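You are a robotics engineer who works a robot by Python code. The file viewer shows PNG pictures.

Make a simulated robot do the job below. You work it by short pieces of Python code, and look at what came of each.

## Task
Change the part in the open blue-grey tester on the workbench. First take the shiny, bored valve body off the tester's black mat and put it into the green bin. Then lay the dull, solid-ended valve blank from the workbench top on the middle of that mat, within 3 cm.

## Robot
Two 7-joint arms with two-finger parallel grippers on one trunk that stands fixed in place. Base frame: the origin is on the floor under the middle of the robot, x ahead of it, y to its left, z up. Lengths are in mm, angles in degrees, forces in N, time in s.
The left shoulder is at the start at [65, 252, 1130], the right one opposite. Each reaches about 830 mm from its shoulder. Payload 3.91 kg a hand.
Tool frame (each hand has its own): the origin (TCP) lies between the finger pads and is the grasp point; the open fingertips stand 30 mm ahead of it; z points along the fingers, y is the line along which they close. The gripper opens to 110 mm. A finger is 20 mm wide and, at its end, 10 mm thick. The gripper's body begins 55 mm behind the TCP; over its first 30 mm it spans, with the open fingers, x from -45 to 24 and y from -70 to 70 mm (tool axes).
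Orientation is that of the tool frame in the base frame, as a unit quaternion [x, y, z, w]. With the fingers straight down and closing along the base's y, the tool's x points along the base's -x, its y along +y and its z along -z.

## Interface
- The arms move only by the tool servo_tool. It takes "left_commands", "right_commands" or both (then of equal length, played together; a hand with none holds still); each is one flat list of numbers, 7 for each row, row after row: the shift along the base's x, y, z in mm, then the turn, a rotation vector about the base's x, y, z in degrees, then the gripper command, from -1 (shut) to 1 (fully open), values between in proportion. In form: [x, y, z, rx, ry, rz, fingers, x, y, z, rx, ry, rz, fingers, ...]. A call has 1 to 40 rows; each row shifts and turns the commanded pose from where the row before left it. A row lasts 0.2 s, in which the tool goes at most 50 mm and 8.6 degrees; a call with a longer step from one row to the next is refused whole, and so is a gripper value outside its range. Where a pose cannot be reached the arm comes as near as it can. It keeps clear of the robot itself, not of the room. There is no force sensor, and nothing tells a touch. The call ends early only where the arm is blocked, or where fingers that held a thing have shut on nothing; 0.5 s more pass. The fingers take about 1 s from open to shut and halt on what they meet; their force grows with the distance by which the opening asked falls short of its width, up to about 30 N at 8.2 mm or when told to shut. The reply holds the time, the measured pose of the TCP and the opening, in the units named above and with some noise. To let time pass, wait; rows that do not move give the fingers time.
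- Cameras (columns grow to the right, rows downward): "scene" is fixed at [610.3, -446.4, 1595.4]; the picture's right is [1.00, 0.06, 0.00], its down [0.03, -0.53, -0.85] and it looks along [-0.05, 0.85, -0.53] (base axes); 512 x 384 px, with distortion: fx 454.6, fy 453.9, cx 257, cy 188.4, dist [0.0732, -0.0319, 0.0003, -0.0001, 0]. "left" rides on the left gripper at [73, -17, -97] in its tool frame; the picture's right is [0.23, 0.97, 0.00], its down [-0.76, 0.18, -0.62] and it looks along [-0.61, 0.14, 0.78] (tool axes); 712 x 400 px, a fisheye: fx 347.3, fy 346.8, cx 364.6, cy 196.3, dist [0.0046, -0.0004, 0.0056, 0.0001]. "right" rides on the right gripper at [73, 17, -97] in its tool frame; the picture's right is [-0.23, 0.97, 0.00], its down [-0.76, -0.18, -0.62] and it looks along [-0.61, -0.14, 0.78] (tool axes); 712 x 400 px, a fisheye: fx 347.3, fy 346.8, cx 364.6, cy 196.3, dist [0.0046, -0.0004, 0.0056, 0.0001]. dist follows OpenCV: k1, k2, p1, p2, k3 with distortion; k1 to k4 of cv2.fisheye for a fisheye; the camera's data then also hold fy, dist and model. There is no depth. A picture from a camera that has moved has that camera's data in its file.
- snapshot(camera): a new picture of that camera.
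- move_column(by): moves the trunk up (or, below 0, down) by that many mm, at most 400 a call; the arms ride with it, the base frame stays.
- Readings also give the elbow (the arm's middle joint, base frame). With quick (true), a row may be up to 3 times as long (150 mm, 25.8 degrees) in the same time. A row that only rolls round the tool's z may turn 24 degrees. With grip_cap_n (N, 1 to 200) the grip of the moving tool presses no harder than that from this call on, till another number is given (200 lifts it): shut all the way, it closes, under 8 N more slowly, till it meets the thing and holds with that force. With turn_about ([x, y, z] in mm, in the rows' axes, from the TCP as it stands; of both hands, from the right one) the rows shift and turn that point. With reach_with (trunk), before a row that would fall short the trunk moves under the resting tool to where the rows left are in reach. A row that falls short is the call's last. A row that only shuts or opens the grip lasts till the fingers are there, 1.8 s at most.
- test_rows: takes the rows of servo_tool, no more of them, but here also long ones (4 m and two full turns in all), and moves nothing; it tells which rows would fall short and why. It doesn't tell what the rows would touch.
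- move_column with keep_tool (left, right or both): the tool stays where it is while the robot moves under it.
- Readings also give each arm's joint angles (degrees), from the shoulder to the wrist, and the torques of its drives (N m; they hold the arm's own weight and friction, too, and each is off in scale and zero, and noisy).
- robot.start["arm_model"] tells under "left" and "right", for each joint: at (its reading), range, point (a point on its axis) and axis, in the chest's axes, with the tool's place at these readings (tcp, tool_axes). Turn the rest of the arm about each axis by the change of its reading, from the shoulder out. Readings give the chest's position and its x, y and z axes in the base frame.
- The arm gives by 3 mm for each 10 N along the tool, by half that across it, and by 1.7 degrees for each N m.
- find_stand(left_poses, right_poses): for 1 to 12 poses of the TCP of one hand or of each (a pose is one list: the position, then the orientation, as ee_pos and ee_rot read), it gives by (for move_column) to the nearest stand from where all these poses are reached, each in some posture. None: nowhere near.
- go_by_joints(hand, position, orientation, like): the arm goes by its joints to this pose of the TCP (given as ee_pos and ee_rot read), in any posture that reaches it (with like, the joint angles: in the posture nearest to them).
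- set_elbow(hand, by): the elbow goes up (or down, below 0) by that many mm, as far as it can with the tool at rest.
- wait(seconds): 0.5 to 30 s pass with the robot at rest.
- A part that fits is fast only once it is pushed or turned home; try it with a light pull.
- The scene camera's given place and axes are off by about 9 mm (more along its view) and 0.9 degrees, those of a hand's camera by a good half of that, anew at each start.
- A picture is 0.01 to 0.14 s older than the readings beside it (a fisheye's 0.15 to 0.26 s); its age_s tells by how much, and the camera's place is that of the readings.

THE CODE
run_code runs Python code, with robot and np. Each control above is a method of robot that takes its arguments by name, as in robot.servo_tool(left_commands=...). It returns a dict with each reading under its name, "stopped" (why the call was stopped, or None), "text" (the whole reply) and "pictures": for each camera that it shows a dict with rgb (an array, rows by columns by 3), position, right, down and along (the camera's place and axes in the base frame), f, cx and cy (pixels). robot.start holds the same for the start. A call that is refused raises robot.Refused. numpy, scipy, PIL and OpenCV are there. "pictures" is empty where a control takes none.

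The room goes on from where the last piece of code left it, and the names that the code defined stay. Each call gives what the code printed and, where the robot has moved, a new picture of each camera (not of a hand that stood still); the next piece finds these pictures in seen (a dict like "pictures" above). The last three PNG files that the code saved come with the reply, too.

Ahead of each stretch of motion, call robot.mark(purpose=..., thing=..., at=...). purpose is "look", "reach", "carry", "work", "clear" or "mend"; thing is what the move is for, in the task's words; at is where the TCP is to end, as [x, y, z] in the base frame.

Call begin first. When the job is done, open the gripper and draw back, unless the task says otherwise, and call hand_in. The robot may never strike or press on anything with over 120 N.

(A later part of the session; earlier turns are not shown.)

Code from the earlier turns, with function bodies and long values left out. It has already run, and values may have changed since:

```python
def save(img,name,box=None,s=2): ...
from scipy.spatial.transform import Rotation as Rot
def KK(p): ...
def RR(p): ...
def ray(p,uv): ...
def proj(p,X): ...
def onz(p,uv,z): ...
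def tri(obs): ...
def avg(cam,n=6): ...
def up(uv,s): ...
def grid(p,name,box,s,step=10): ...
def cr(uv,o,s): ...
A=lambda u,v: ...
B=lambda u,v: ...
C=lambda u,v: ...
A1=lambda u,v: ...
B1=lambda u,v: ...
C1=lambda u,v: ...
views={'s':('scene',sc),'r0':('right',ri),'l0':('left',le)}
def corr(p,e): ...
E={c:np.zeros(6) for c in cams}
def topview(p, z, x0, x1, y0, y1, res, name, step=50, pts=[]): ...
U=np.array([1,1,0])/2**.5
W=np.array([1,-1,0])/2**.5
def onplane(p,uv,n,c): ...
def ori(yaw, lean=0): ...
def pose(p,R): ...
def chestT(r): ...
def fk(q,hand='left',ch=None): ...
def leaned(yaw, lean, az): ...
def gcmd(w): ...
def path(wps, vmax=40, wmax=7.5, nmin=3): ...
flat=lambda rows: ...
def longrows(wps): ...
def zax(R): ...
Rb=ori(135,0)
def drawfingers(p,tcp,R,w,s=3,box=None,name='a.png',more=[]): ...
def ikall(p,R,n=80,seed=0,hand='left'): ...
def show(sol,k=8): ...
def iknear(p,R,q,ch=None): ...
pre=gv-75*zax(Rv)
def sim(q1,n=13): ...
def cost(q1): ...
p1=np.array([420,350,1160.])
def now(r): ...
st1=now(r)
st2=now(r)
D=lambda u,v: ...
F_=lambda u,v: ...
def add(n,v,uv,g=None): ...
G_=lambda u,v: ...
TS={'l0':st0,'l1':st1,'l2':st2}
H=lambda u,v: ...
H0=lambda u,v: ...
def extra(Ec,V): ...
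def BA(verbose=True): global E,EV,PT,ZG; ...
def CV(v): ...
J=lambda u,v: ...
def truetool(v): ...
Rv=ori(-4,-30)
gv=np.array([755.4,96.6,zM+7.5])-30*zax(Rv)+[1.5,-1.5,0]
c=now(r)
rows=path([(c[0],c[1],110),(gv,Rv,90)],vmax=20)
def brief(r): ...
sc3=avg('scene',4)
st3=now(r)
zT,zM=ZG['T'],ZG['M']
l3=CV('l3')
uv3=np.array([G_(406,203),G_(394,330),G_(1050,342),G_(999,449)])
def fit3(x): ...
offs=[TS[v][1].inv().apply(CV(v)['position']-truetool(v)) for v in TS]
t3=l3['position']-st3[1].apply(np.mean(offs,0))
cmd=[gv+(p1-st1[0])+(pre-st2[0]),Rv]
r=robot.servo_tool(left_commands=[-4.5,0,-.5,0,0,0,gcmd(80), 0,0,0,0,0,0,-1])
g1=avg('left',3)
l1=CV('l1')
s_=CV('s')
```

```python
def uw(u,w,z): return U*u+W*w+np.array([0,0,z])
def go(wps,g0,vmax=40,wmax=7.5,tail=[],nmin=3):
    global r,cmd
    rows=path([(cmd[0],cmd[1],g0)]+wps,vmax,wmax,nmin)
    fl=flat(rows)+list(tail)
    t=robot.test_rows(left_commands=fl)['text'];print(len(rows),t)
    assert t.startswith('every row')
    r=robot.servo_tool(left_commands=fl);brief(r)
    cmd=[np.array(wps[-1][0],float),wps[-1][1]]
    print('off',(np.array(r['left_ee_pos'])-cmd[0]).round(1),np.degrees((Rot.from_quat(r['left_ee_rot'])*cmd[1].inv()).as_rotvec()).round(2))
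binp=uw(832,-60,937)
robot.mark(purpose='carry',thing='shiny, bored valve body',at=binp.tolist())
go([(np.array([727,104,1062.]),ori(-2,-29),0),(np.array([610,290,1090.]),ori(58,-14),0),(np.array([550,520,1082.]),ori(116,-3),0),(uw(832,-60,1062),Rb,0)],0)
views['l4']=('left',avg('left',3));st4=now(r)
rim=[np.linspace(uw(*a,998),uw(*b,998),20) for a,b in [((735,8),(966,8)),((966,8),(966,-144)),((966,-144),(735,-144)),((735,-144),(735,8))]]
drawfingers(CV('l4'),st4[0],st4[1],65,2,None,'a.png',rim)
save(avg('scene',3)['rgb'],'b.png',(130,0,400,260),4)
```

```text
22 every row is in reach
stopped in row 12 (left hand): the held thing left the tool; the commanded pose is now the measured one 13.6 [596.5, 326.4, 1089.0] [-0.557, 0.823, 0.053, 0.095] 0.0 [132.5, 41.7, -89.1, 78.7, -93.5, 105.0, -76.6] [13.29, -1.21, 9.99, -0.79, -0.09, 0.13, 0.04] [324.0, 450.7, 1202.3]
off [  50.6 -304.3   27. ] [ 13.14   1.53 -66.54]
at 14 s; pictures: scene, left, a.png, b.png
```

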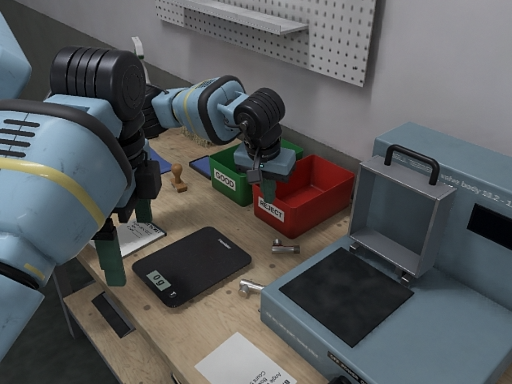

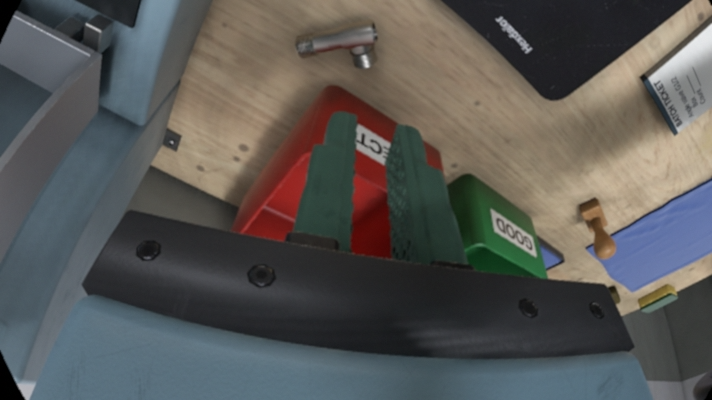

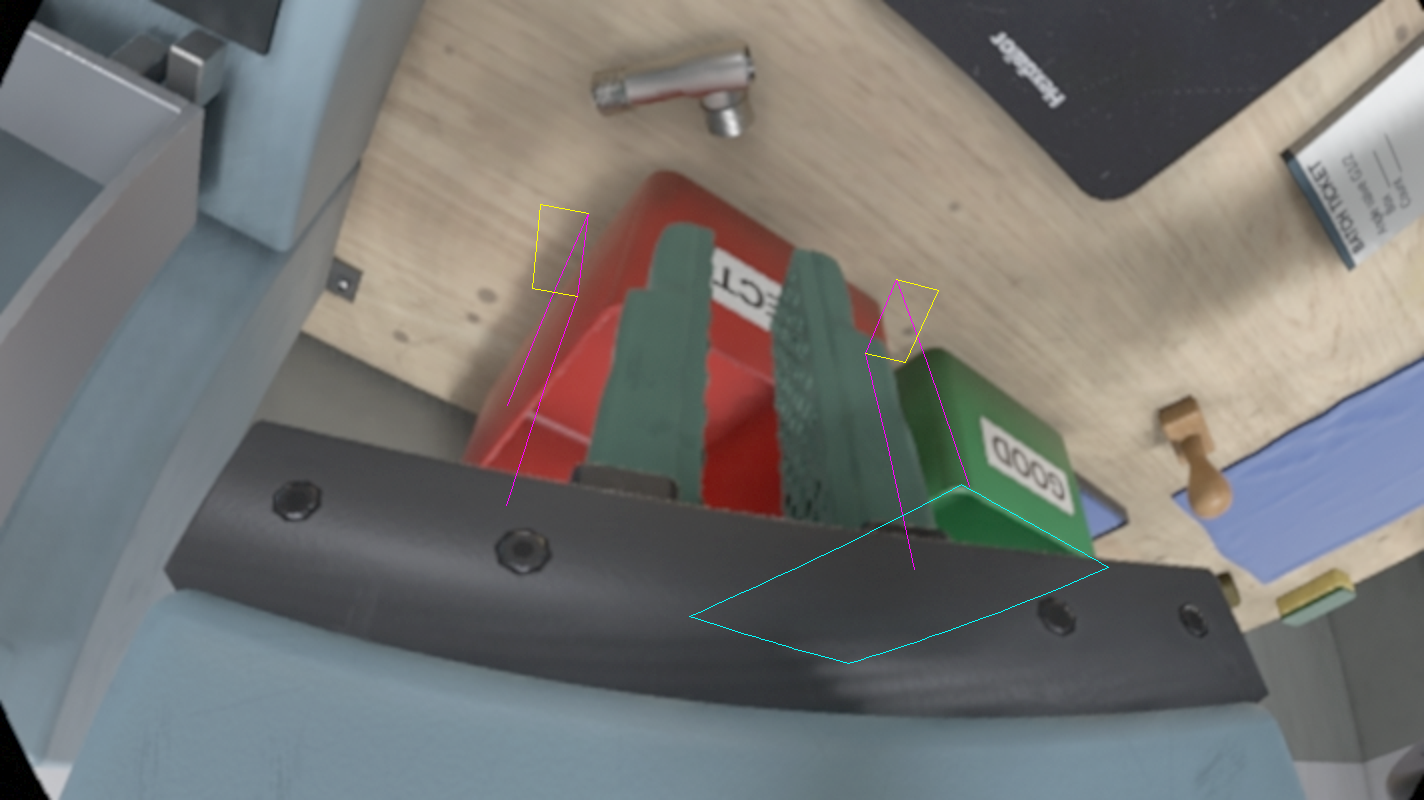

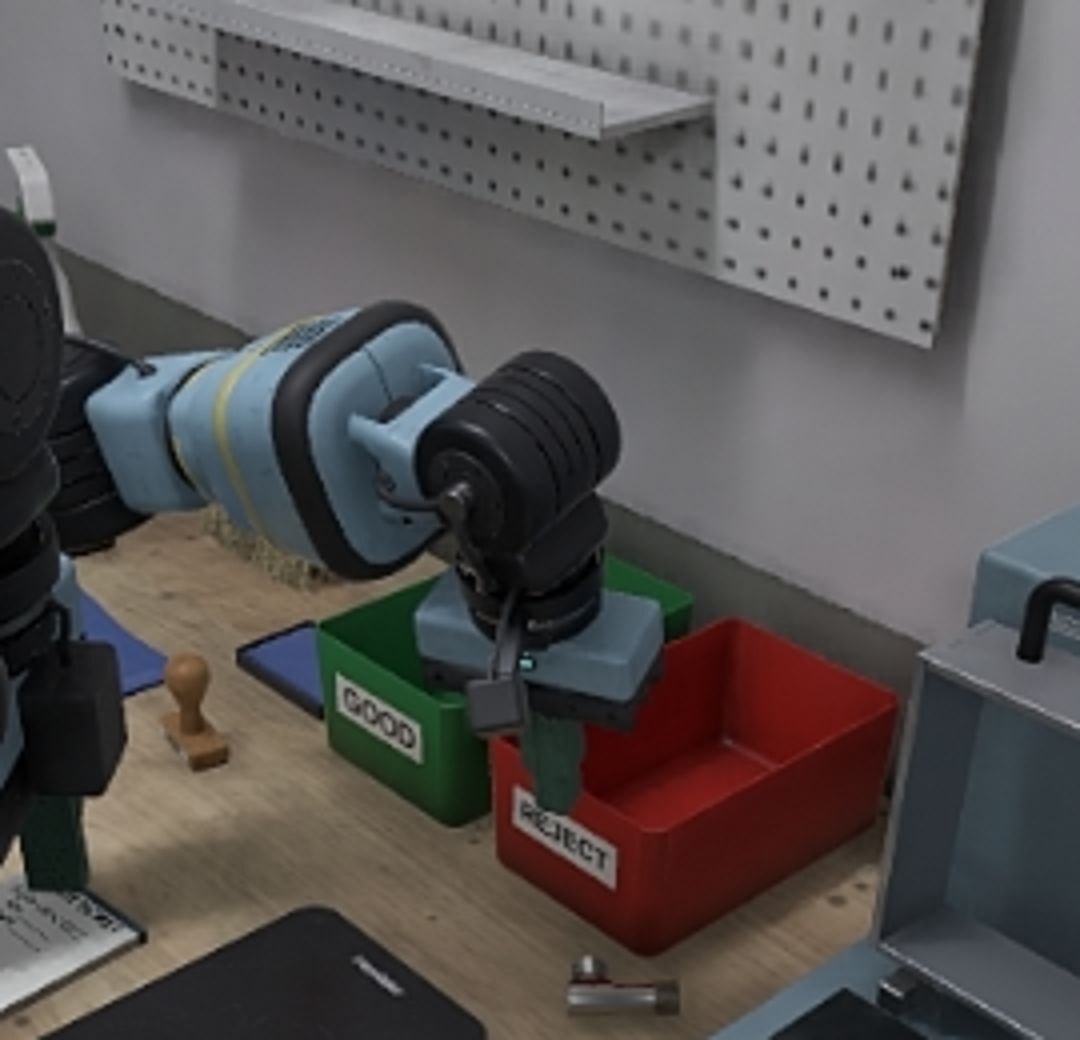

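```python
r=robot.wait(seconds=0.5);brief(r);st4=now(r);cmd=[st4[0],st4[1]]
views['l4']=('left',avg('left',4));sc4=avg('scene',4)
print(st4[1].inv().apply(views['l4'][1]['position']-st4[0]))
save(views['l4'][1]['rgb'],'a.png',None,2)
save(views['l4'][1]['rgb'],'b.png',(270,0,450,200),6)
save(sc4['rgb'],'c.png',(225,205,335,305),10)
```

```text
None 14.1 [596.4, 326.6, 1089.0] [-0.558, 0.823, 0.053, 0.094] 0.0 [132.5, 41.7, -89.1, 78.6, -93.4, 105.1, -76.5] [13.06, -2.71, 9.68, -0.76, -0.16, 0.02, 0.0] [324.0, 450.7, 1202.3]
[ 73.89661574 -15.87402178 -97.79563188]
at 14 s; pictures: scene, a.png, b.png, c.png
```

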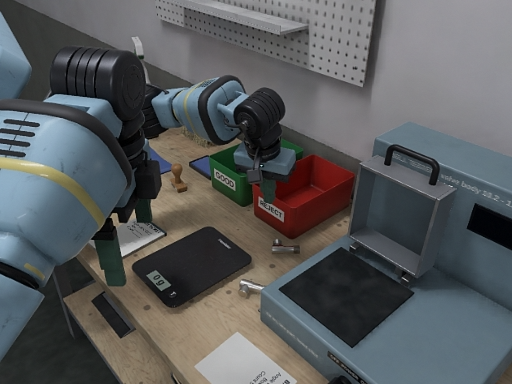

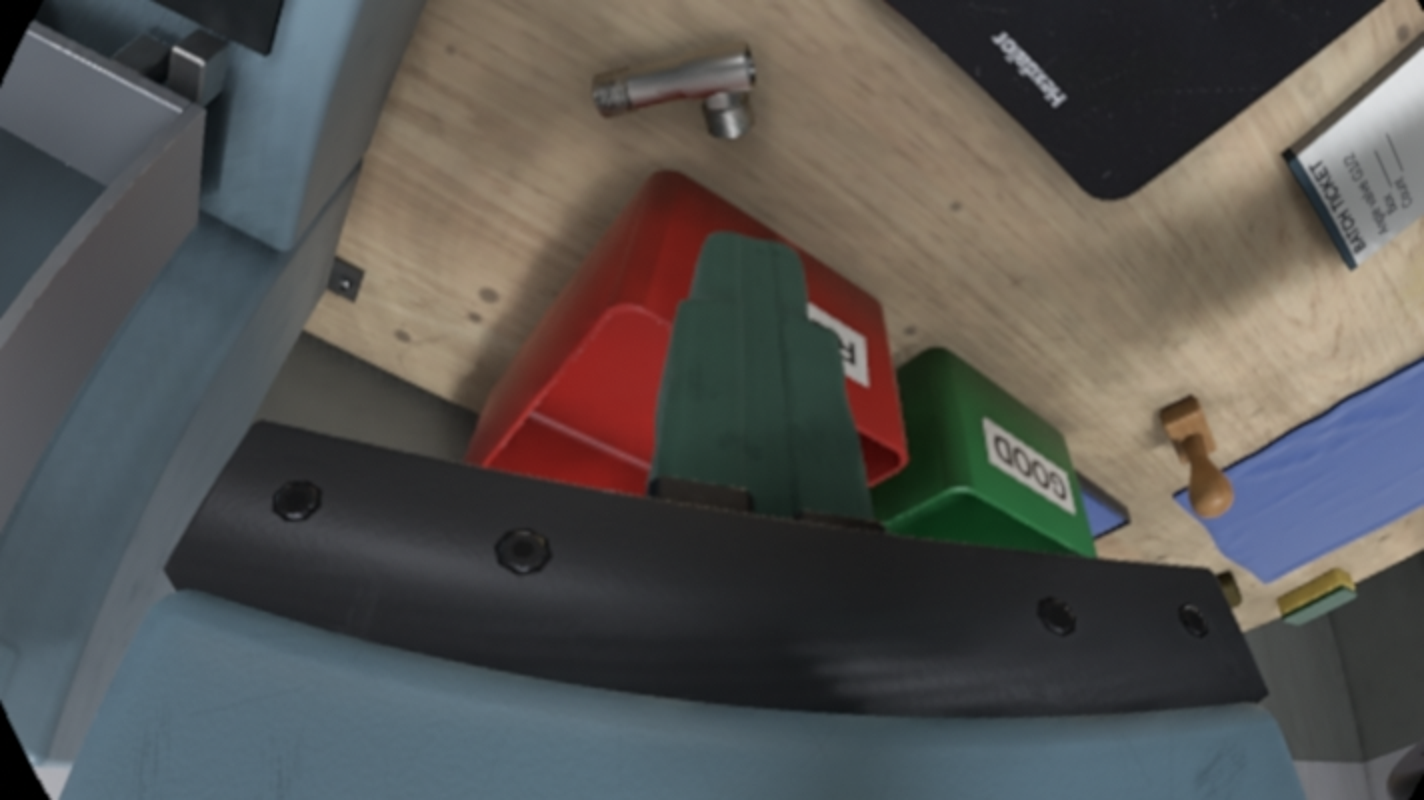

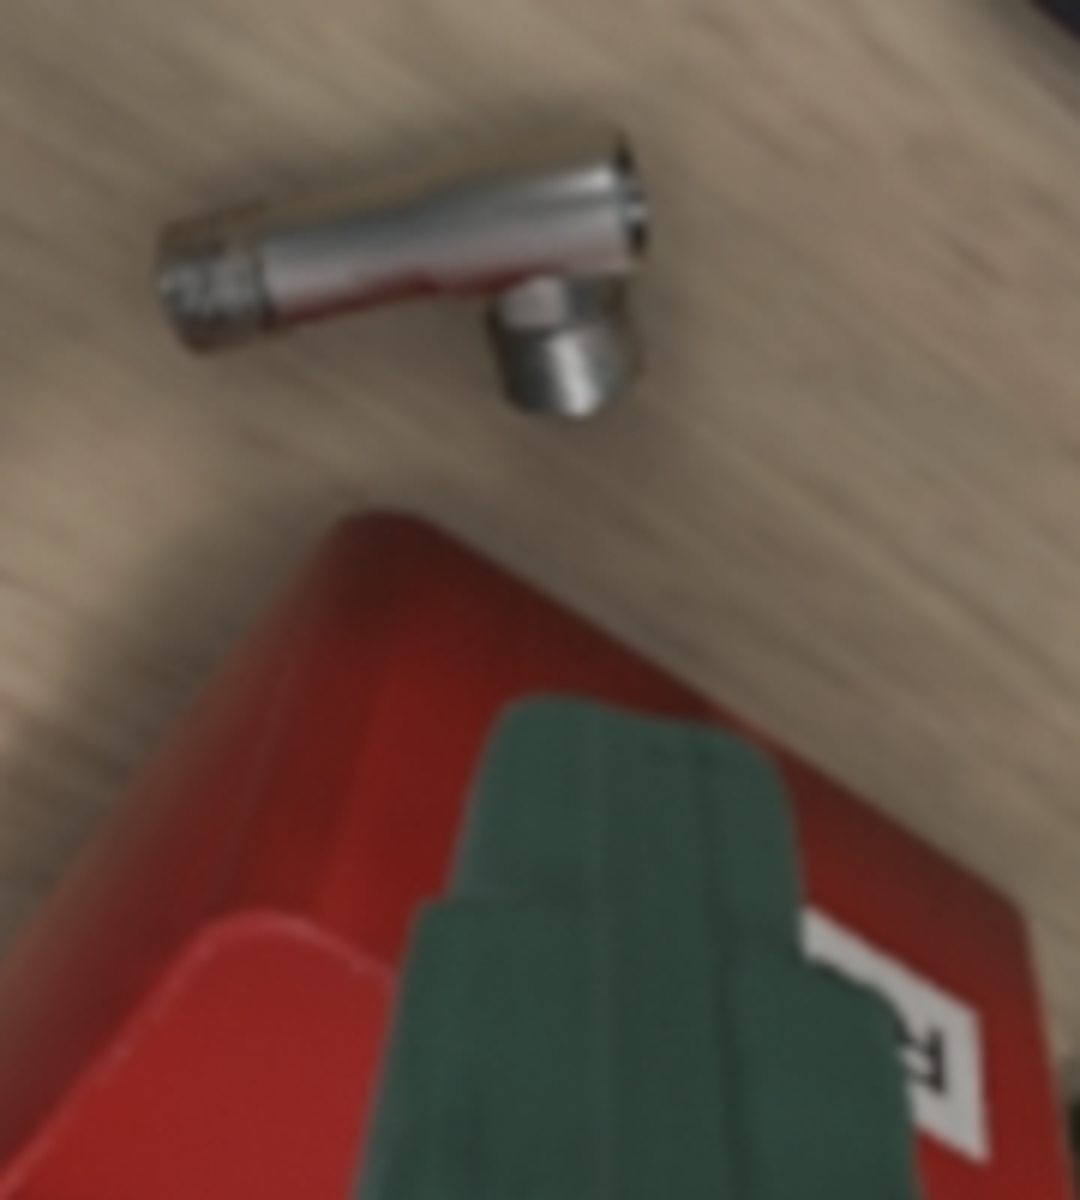

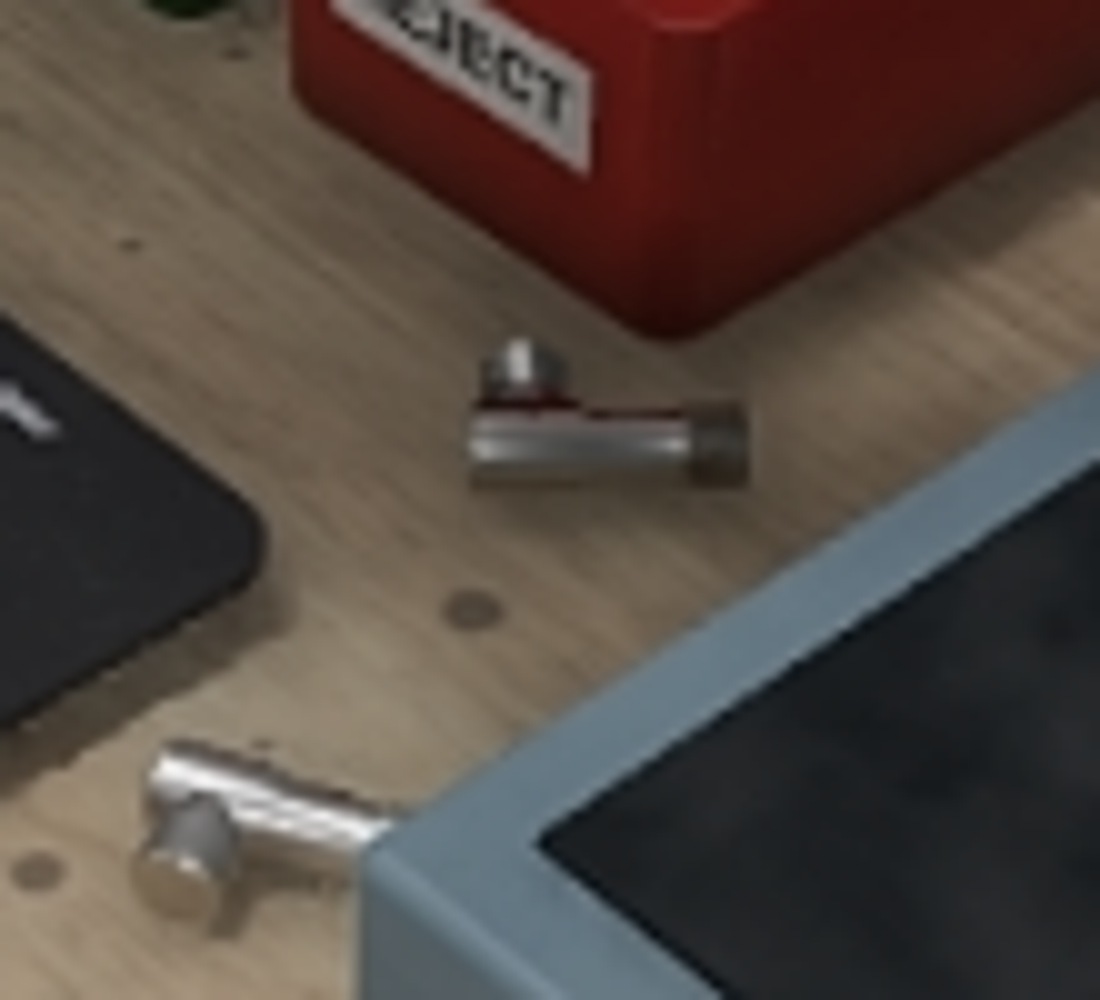

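```python
K=lambda u,v:cr((u,v),(270,0),6); L_=lambda u,v:cr((u,v),(225,205),10)
for n,uv in dict(spk1=(956,206),spk2=(910,330),spk4=(489,295),spk5=(475,317),spk6=(402,336),matBL=(270,54),rejTL=(869,388),rejBL=(866,338),goodBR=(983,417),goodTR=(990,462),goodTL=(1075,516),goodBL=(1067,475),stamp=(1211,493),logo=(1029,70)).items(): add(n,'l4',up(uv,2))
BA(False)
zT,zM=ZG['T'],ZG['M'];l4=CV('l4');s_=CV('s');l1=CV('l1')
print('thread end',tri([(l4,K(183,288)),(s_,L_(749,443))]),onz(l4,K(183,288),zT+10.4),onz(s_,L_(749,443),zT+10.4))
print('top end',tri([(l4,K(628,202)),(s_,L_(470,447))]),onz(l4,K(628,202),zT+10.4),onz(s_,L_(470,447),zT+10.4))
for nm,uv in [('thread start',(268,268)),('step',(425,240)),('branch a',(490,320)),('branch b',(637,345)),('branch end',(572,385))]: print(nm,onz(l4,K(*uv),zT+10.4).round(1))
print('red corner bottom',onz(l4,K(375,510),zT+1),onz(s_,L_(670,343),zT+1),'top',onz(l4,K(250,912),zT+100),onz(s_,L_(680,27),zT+100))
print('scale corner',onz(s_,L_(268,545),zT+19))
print('tester side',[(onz(l4,up(uv,2),zT)@W).round(1) for uv in [(424,5),(365,155)]])
print('foot',PT['foot1'],PT['foot2'])
topview(l4,zT+10.4,570,720,290,440,.15,'a.png',step=10)
drawfingers(l4,st4[0],st4[1],0,6,(290,90,470,280),'b.png')
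# hand shape from the scene pictures
def boxl(x0,x1,y0,y1,z0,z1,st):
    c=lambda *p:st[1].apply(p)+st[0]
    return [[c(x0,y0,z),c(x1,y0,z),c(x1,y1,z),c(x0,y1,z),c(x0,y0,z)] for z in (z0,z1)]+[[c(x,y,z0),c(x,y,z1)] for x in (x0,x1) for y in (y0,y1)]
drawfingers(corr(sc4,E['scene']),st4[0],st4[1],0,9,(205,80,320,215),'c.png',boxl(-22,22,-55,55,-90,-55,st4)+boxl(63,93,-32,-2,-122,-87,st4))
```

```text
cost 69.01873730861018 {'scene': array([  5.  ,   3.99, -13.2 ,  -1.01,   0.2 ,  -0.26]), 'right': array([ 1.42, -0.96, -0.33,  0.12,  0.13,  0.35]), 'left': array([-2.41,  1.37,  2.17, -0.33, -0.27, -0.28])} {'M': np.float64(985.8927338185827), 'T': np.float64(898.2940287485079)} sd z [1.1 1.2] {'r0': array([ 0.15, -0.11, -0.02,  0.03,  0.03,  0.08]), 'l0': array([-0.53,  0.35,  0.65, -0.21, -0.05, -0.01]), 'l1': array([ 0.9 , -0.17,  0.87,  0.11, -0.07, -0.38]), 'l2': array([ 0.86, -0.01, -2.1 ,  0.08,  0.11,  0.17]), 'l3': array([-0.44, -1.29,  0.84, -0.09, -0.15,  0.  ]), 'l4': array([-1.04,  1.26, -0.65, -0.  ,  0.09,  0.03])}
disp4 [384.6 196.4 915.2] [1.1, 0.6]
thread end (array([670.8, 352.7, 908.8]), [0.3, 0.3]) [670.47473535 352.5981759  908.69402875] [671.11258415 353.10428546 908.69402875]
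top end (array([607.2, 348.8, 907.7]), [0.5, 0.5]) [607.5776594  348.46417031 908.69402875] [606.7429046  347.39723654 908.69402875]
thread start [657.8 351.6 908.7]
step [635.5 350.6 908.7]
branch a [628.9 364.1 908.7]
branch b [609.4 370.4 908.7]
branch end [619.3 375.8 908.7]
red corner bottom [654.06032243 398.8300012  899.29402875] [653.61164204 399.79692742 899.29402875] top [653.0070446  391.36126777 998.29402875] [651.2637362  391.90599938 998.29402875]
scale corner [563.1357242  301.34377682 917.29402875]
tester side [np.float64(313.0), np.float64(313.0)]
foot [587.40087929 170.95305059 895.96378887] [605.18687952 192.92796804 899.0959552 ]
at 14 s; pictures: a.png, b.png, c.png
```

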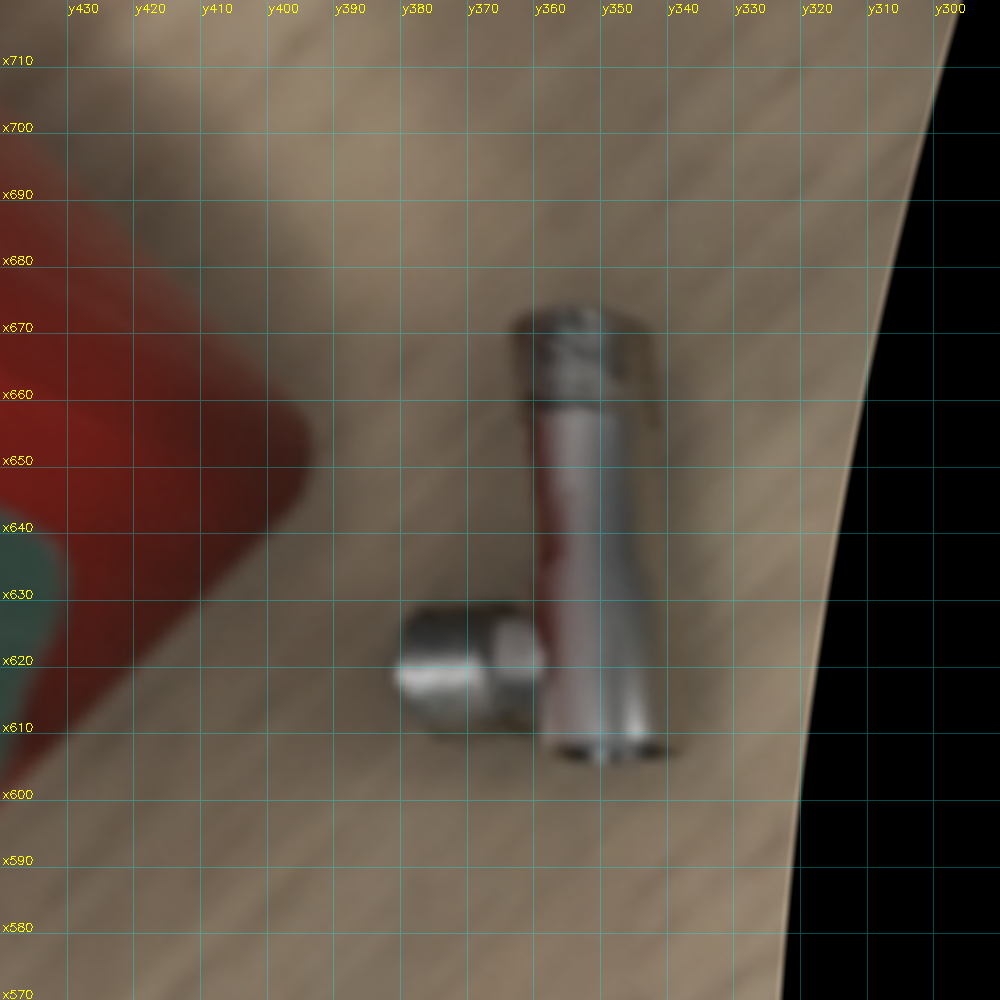

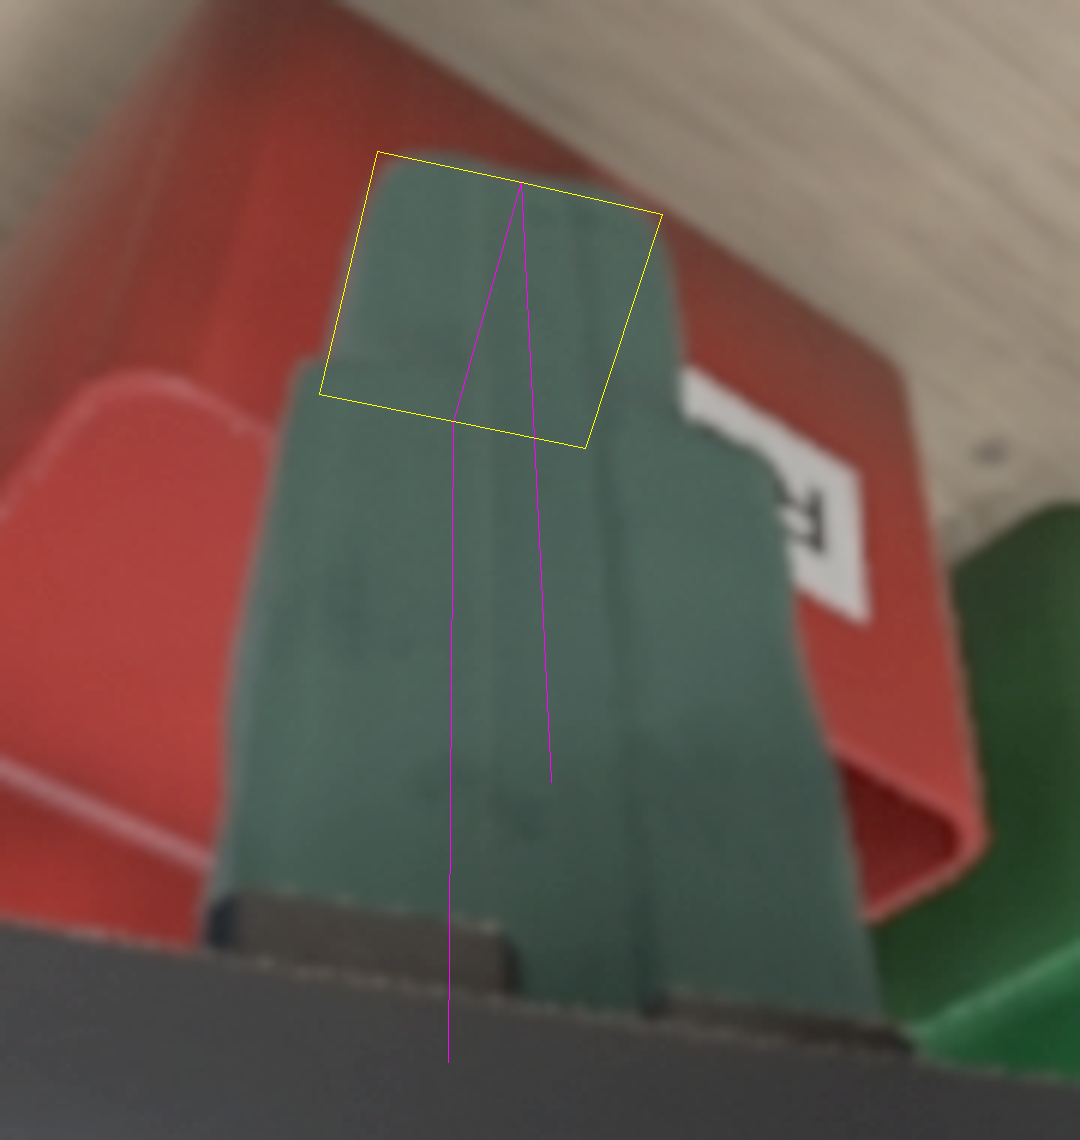

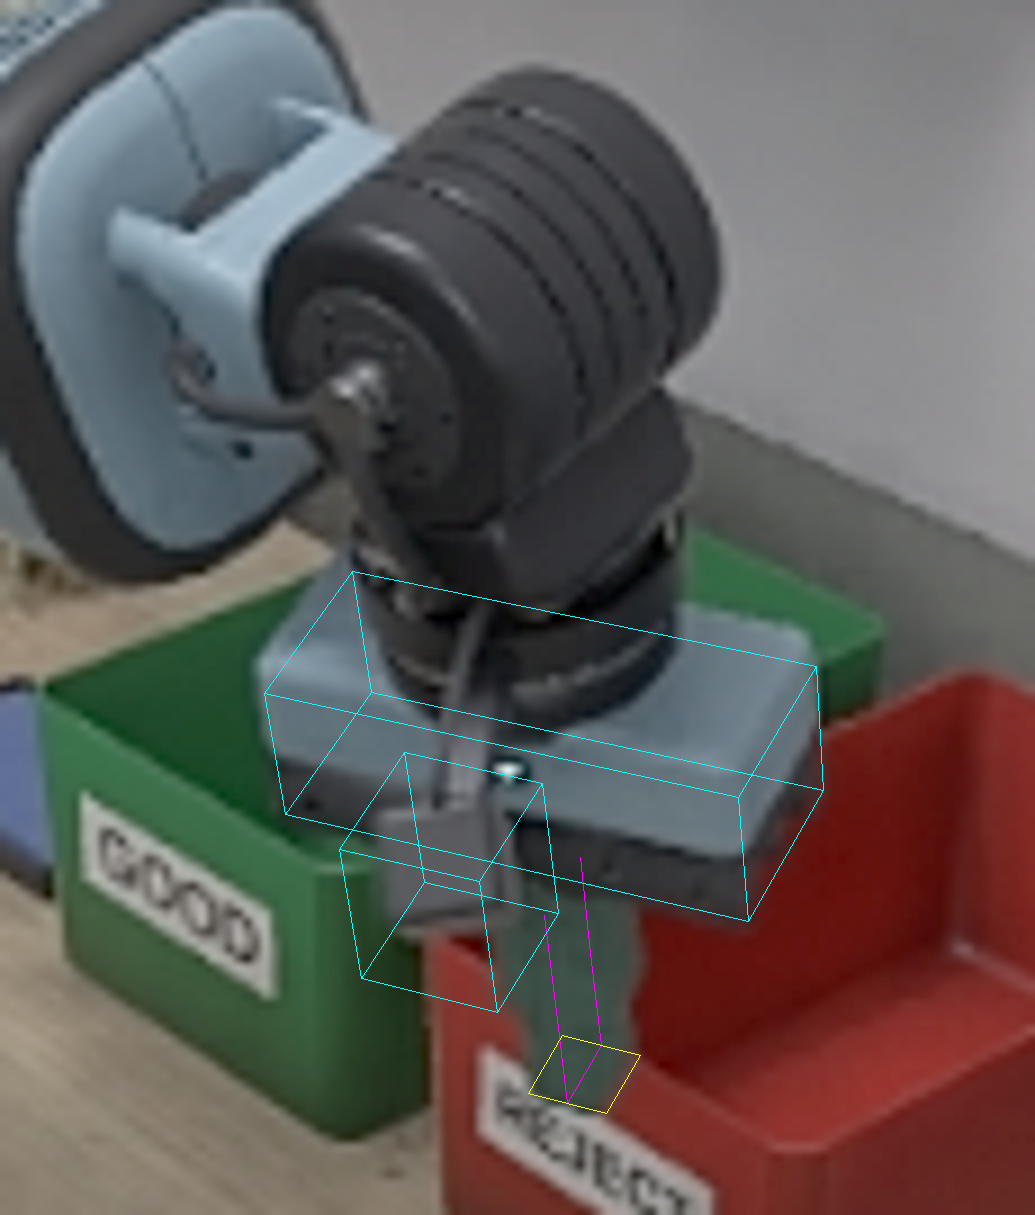

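```python
R2=ori(185,30)
a=np.radians(3.7);tip2=np.array([607.3+41.5*np.cos(a),348.5+41.5*np.sin(a),zT+5.5]);g2=tip2-30*zax(R2)
pre2=g2-45*zax(R2);print(g2,pre2,iknear(g2,R2,r['left_joint angles']).round())
robot.mark(purpose='mend',thing='shiny, bored valve body',at=g2.tolist())
go([(np.array([585,340,1030.]),ori(165,23),40),(pre2,R2,40)],0,tail=[0,0,0,0,0,0,gcmd(40)])
views['l5']=('left',avg('left',4));sc5=avg('scene',4);st5=now(r)
print(st5[1].inv().apply(views['l5'][1]['position']-st5[0]))
drawfingers(CV('l5'),st5[0],st5[1],st5[2],2,None,'a.png')
drawfingers(corr(sc5,E['scene']),st5[0],st5[1],st5[2],7,(200,130,350,300),'c.png')
```

```text
[633.77057769 349.87075465 929.77479086] [611.35619698 347.90975044 968.74593403] [ 102.   54.  -75.   93. -119.   71.   45.]
18 every row is in reach
None 18.1 [609.5, 347.6, 965.9] [0.965, 0.043, 0.258, -0.011] 38.9 [116.0, 58.3, -87.7, 99.9, -113.1, 71.0, 50.2] [11.69, 0.24, 11.4, -0.05, -0.24, -0.24, 0.02] [266.1, 516.3, 1125.5]
off [-1.9 -0.3 -2.8] [-0.06  0.06  0.09]
[ 72.99635272 -16.37871757 -98.07323845]
at 18 s; pictures: scene, left, a.png, c.png
```

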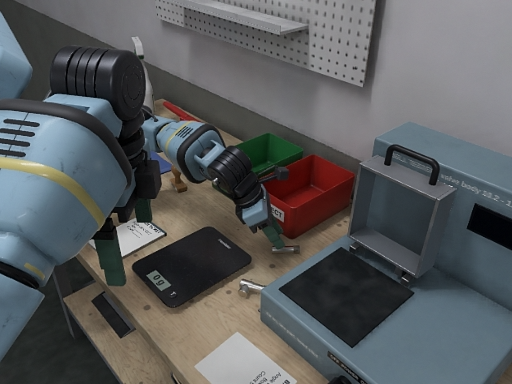

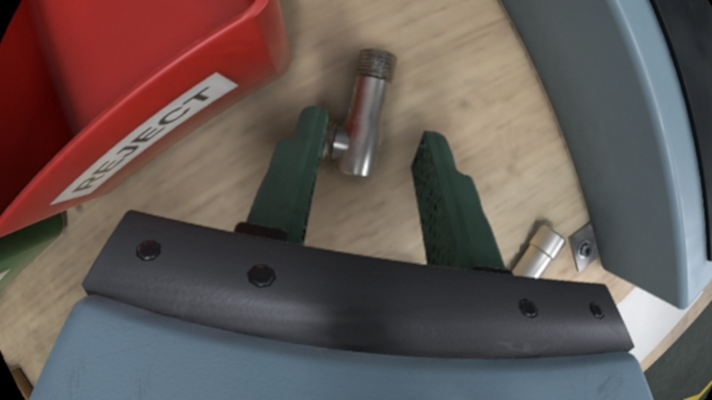

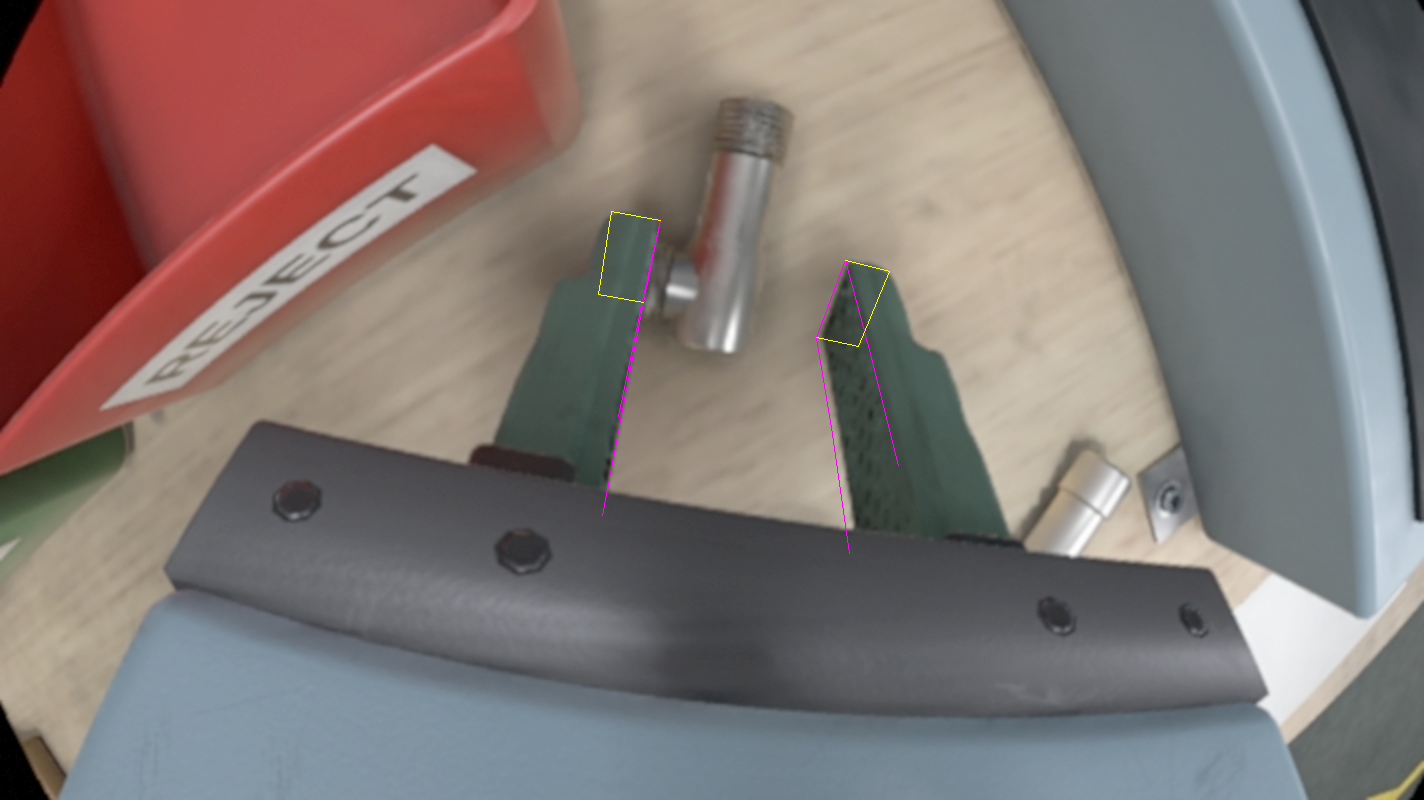

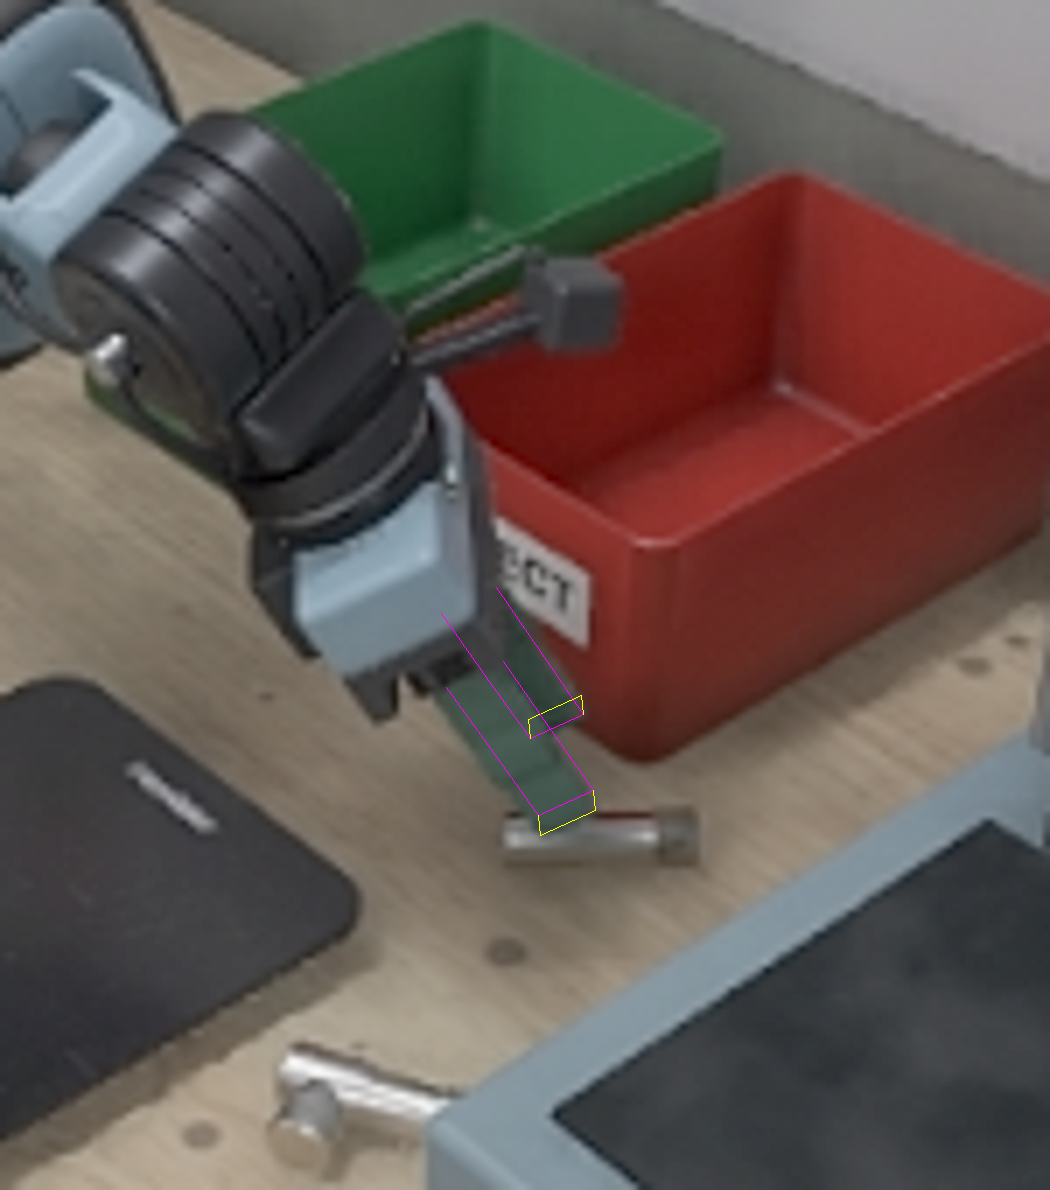

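```python
for n,uv in dict(rejTR=(434,144),rejBR=(477,171),rejTL=(99,409),rejBL=(182,388),spk2=(157,416),foot2=(1138,473),foot1=(1158,545)).items(): add(n,'l5',up(uv,2))
BA(False)
zT,zM=ZG['T'],ZG['M'];l5=CV('l5')
offs=np.mean([TS[v][1].inv().apply(CV(v)['position']-truetool(v)) for v in TS],0);print(offs)
t5=l5['position']-st5[1].apply(offs);print('true',t5,'read',st5[0],'cmd',cmd[0])
print('rim u',[(onz(l5,up(uv,2),zT+100)@U).round(1) for uv in [(440,70),(300,165),(150,295)]])
def padpoly(tcp,R,w,z):
    o=[]
    for sg in (-1,1):
        o.append([R.apply(p)+tcp for p in [(10,sg*w/2,30),(10,sg*(w/2+10),30),(-10,sg*(w/2+10),30),(-10,sg*w/2,30)]])
        e=[R.apply(p)+tcp for p in [(-10,sg*w/2,30),(-10,sg*(w/2+10),30)]]
        o.append([p+zax(R)*(z-p[2])/zax(R)[2] for p in e])
    return o
topview(l5,zT+10.4,590,690,300,400,.1,'a.png',step=10,pts=padpoly(g2,R2,39,zT+10.4))
topview(l5,zT+10.4,540,660,150,270,.12,'b.png',step=10)
topview(CV('l1'),zT+10.4,520,640,170,290,.12,'c.png',step=10)
```

```text
cost 80.42054371480177 {'scene': array([  5.57,   3.77, -12.68,  -1.03,   0.15,  -0.24]), 'right': array([ 1.8 , -1.01, -0.52,  0.13,  0.11,  0.31]), 'left': array([-2.17,  1.49,  2.19, -0.26, -0.26, -0.24])} {'M': np.float64(985.7041725876661), 'T': np.float64(898.3027653450365)} sd z [1.  1.1] {'r0': array([ 0.19, -0.11, -0.03,  0.03,  0.03,  0.07]), 'l0': array([-0.57,  0.38,  0.6 , -0.23, -0.04, -0.08]), 'l1': array([ 0.87, -0.13,  0.68,  0.1 , -0.06, -0.47]), 'l2': array([ 0.86, -0.03, -2.08,  0.09,  0.13,  0.12]), 'l3': array([-0.41, -1.42,  0.79, -0.1 , -0.14, -0.04]), 'l4': array([-1.41,  1.19, -0.37, -0.03,  0.15,  0.03]), 'l5': array([ 0.3 ,  0.08, -0.01,  0.07, -0.09,  0.21])}
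disp4 [384.3 196.5 915.1] [1.2, 0.6]
[ 69.18731106 -17.75700583 -97.09145172]
true [610.13392012 347.50834727 966.56060066] read [609.5 347.6 965.9] cmd [611.35619698 347.90975044 968.74593403]
rim u [np.float64(735.6), np.float64(735.6), np.float64(735.0)]
at 18 s; pictures: a.png, b.png, c.png
```

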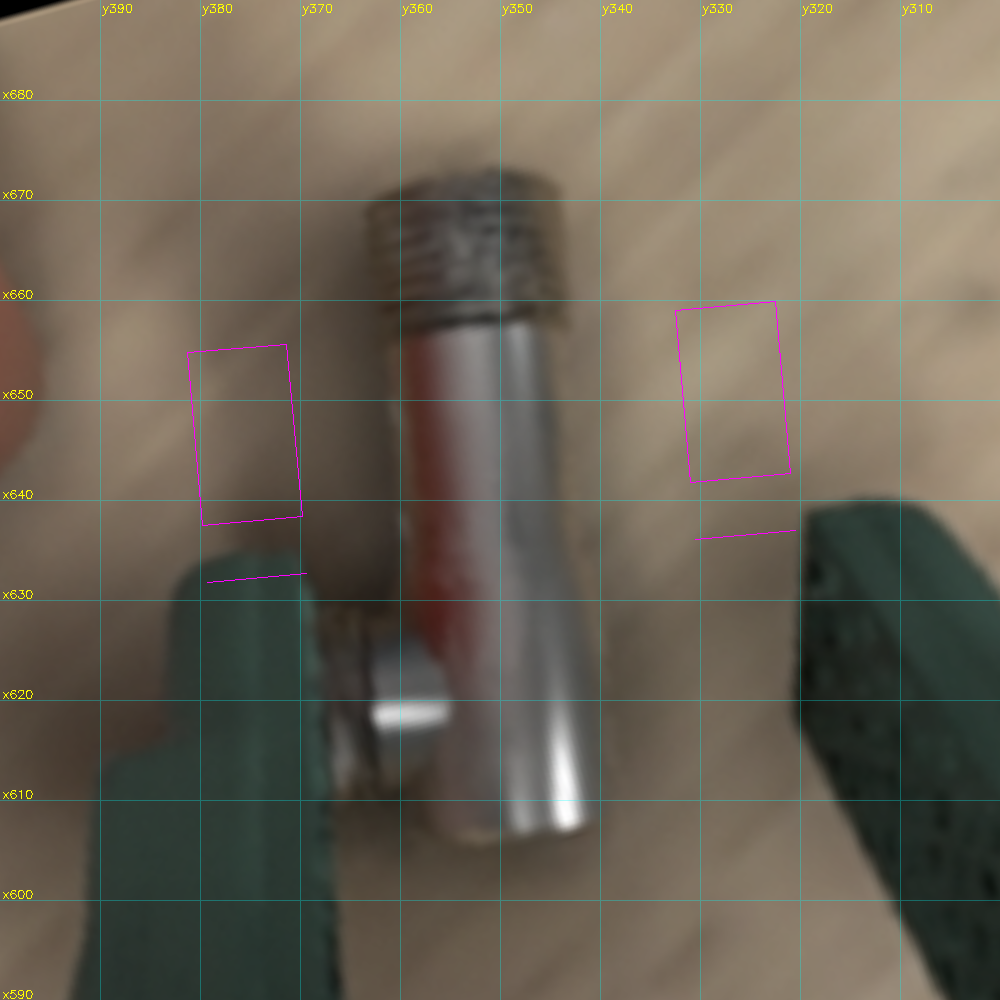

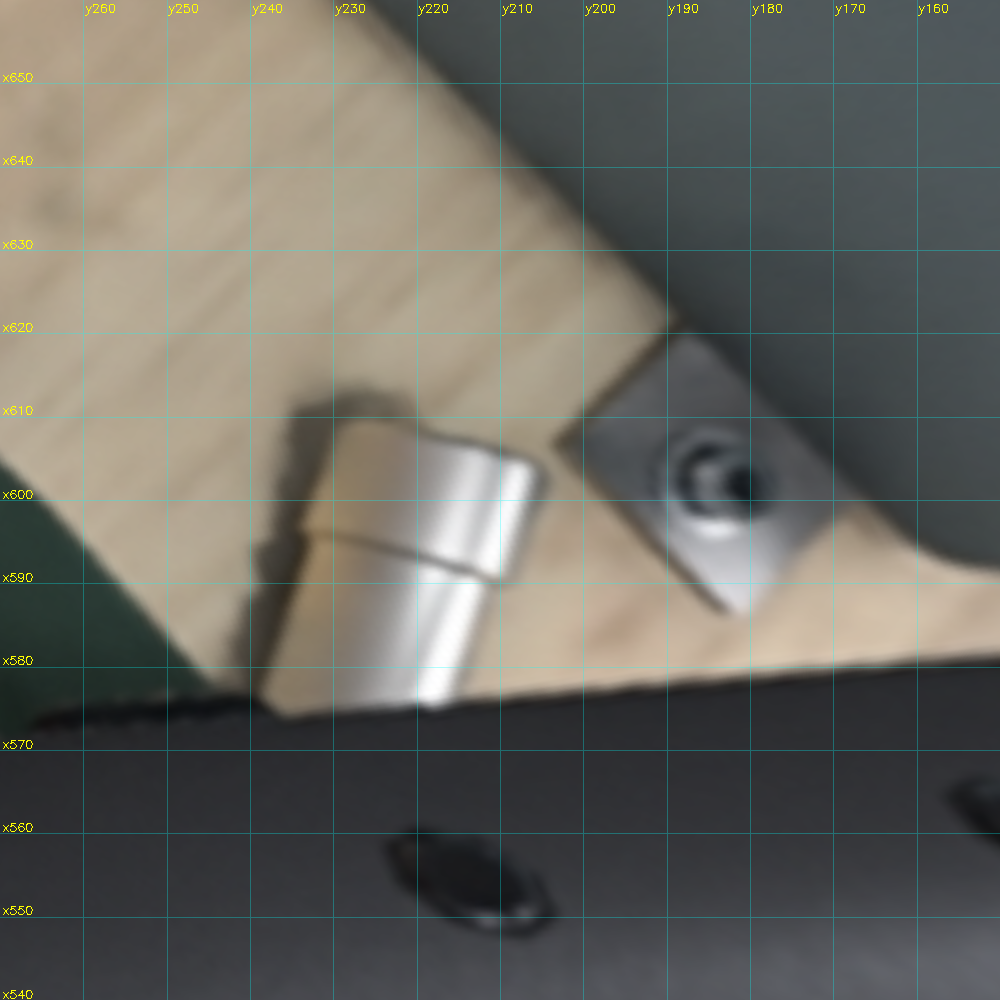

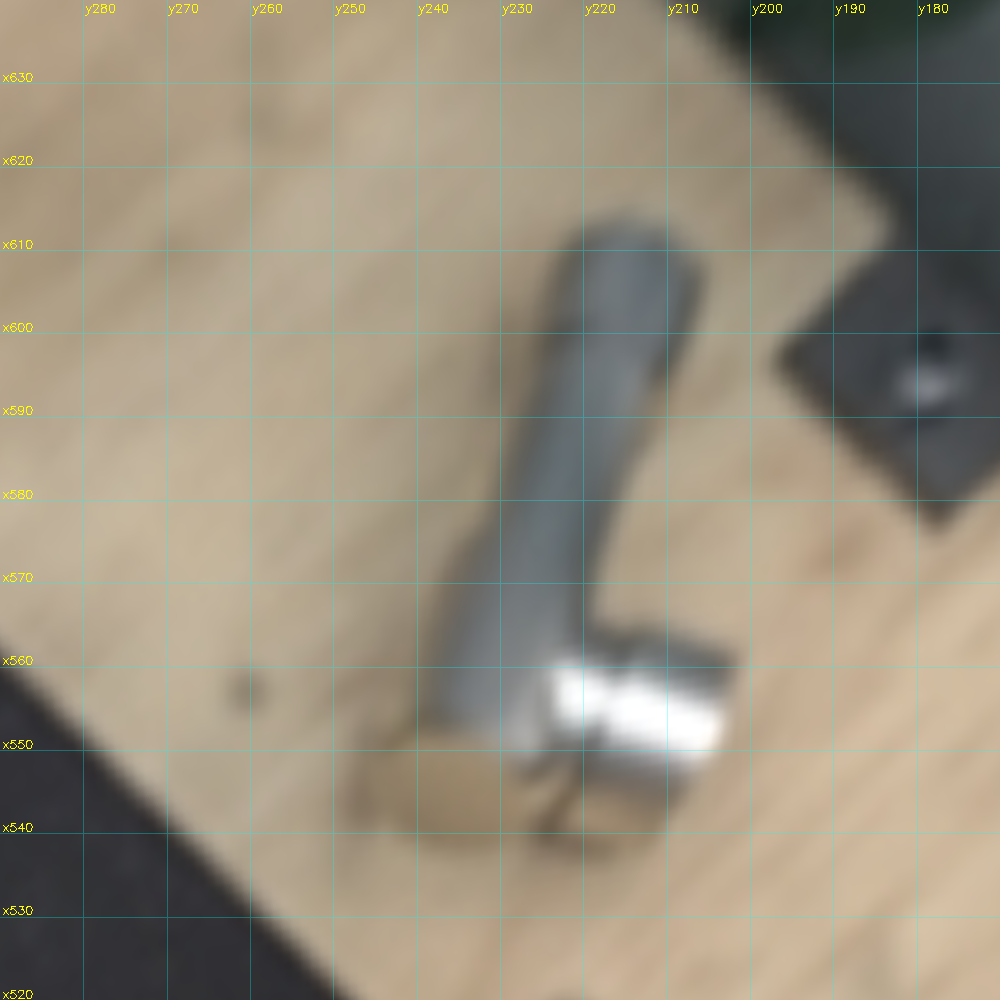

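```python
robot.mark(purpose='mend',thing='shiny, bored valve body',at=g2.tolist())
go([(g2+[1.2,1.1,1.8],R2,40)],40,vmax=14)
st6=now(r);print('tip above bench',(st6[0]+30*zax(st6[1]))[2]-zT, st6[0]-g2)
l6=avg('left',2)
if abs(st6[0][2]-g2[2])<1.6 and np.linalg.norm(st6[0]-g2)<3.5:
    r=robot.servo_tool(left_commands=[0,0,0,0,0,0,-1]);brief(r)
st7=now(r);l7=avg('left',3);sc7=avg('scene',3)
save(l6['rgb'],'a.png',(260,40,500,280),4)
save(l7['rgb'],'b.png',(260,40,500,280),4)
drawfingers(corr(sc7,E['scene']),st7[0],st7[1],st7[2],9,(225,160,335,275),'c.png')
```

```text
5 every row is in reach
None 19.4 [634.2, 351.1, 932.0] [0.965, 0.043, 0.258, -0.012] 38.9 [112.4, 55.1, -88.4, 93.0, -114.8, 66.4, 48.0] [11.97, 1.08, 11.11, 0.35, -0.32, -0.4, 0.01] [281.3, 507.3, 1111.8]
off [-0.8  0.1  0.4] [0.05 0.07 0.12]
tip above bench 7.700587385858853 [0.42942231 1.22924535 2.22520914]
at 19 s; pictures: scene, left, a.png, b.png, c.png
```

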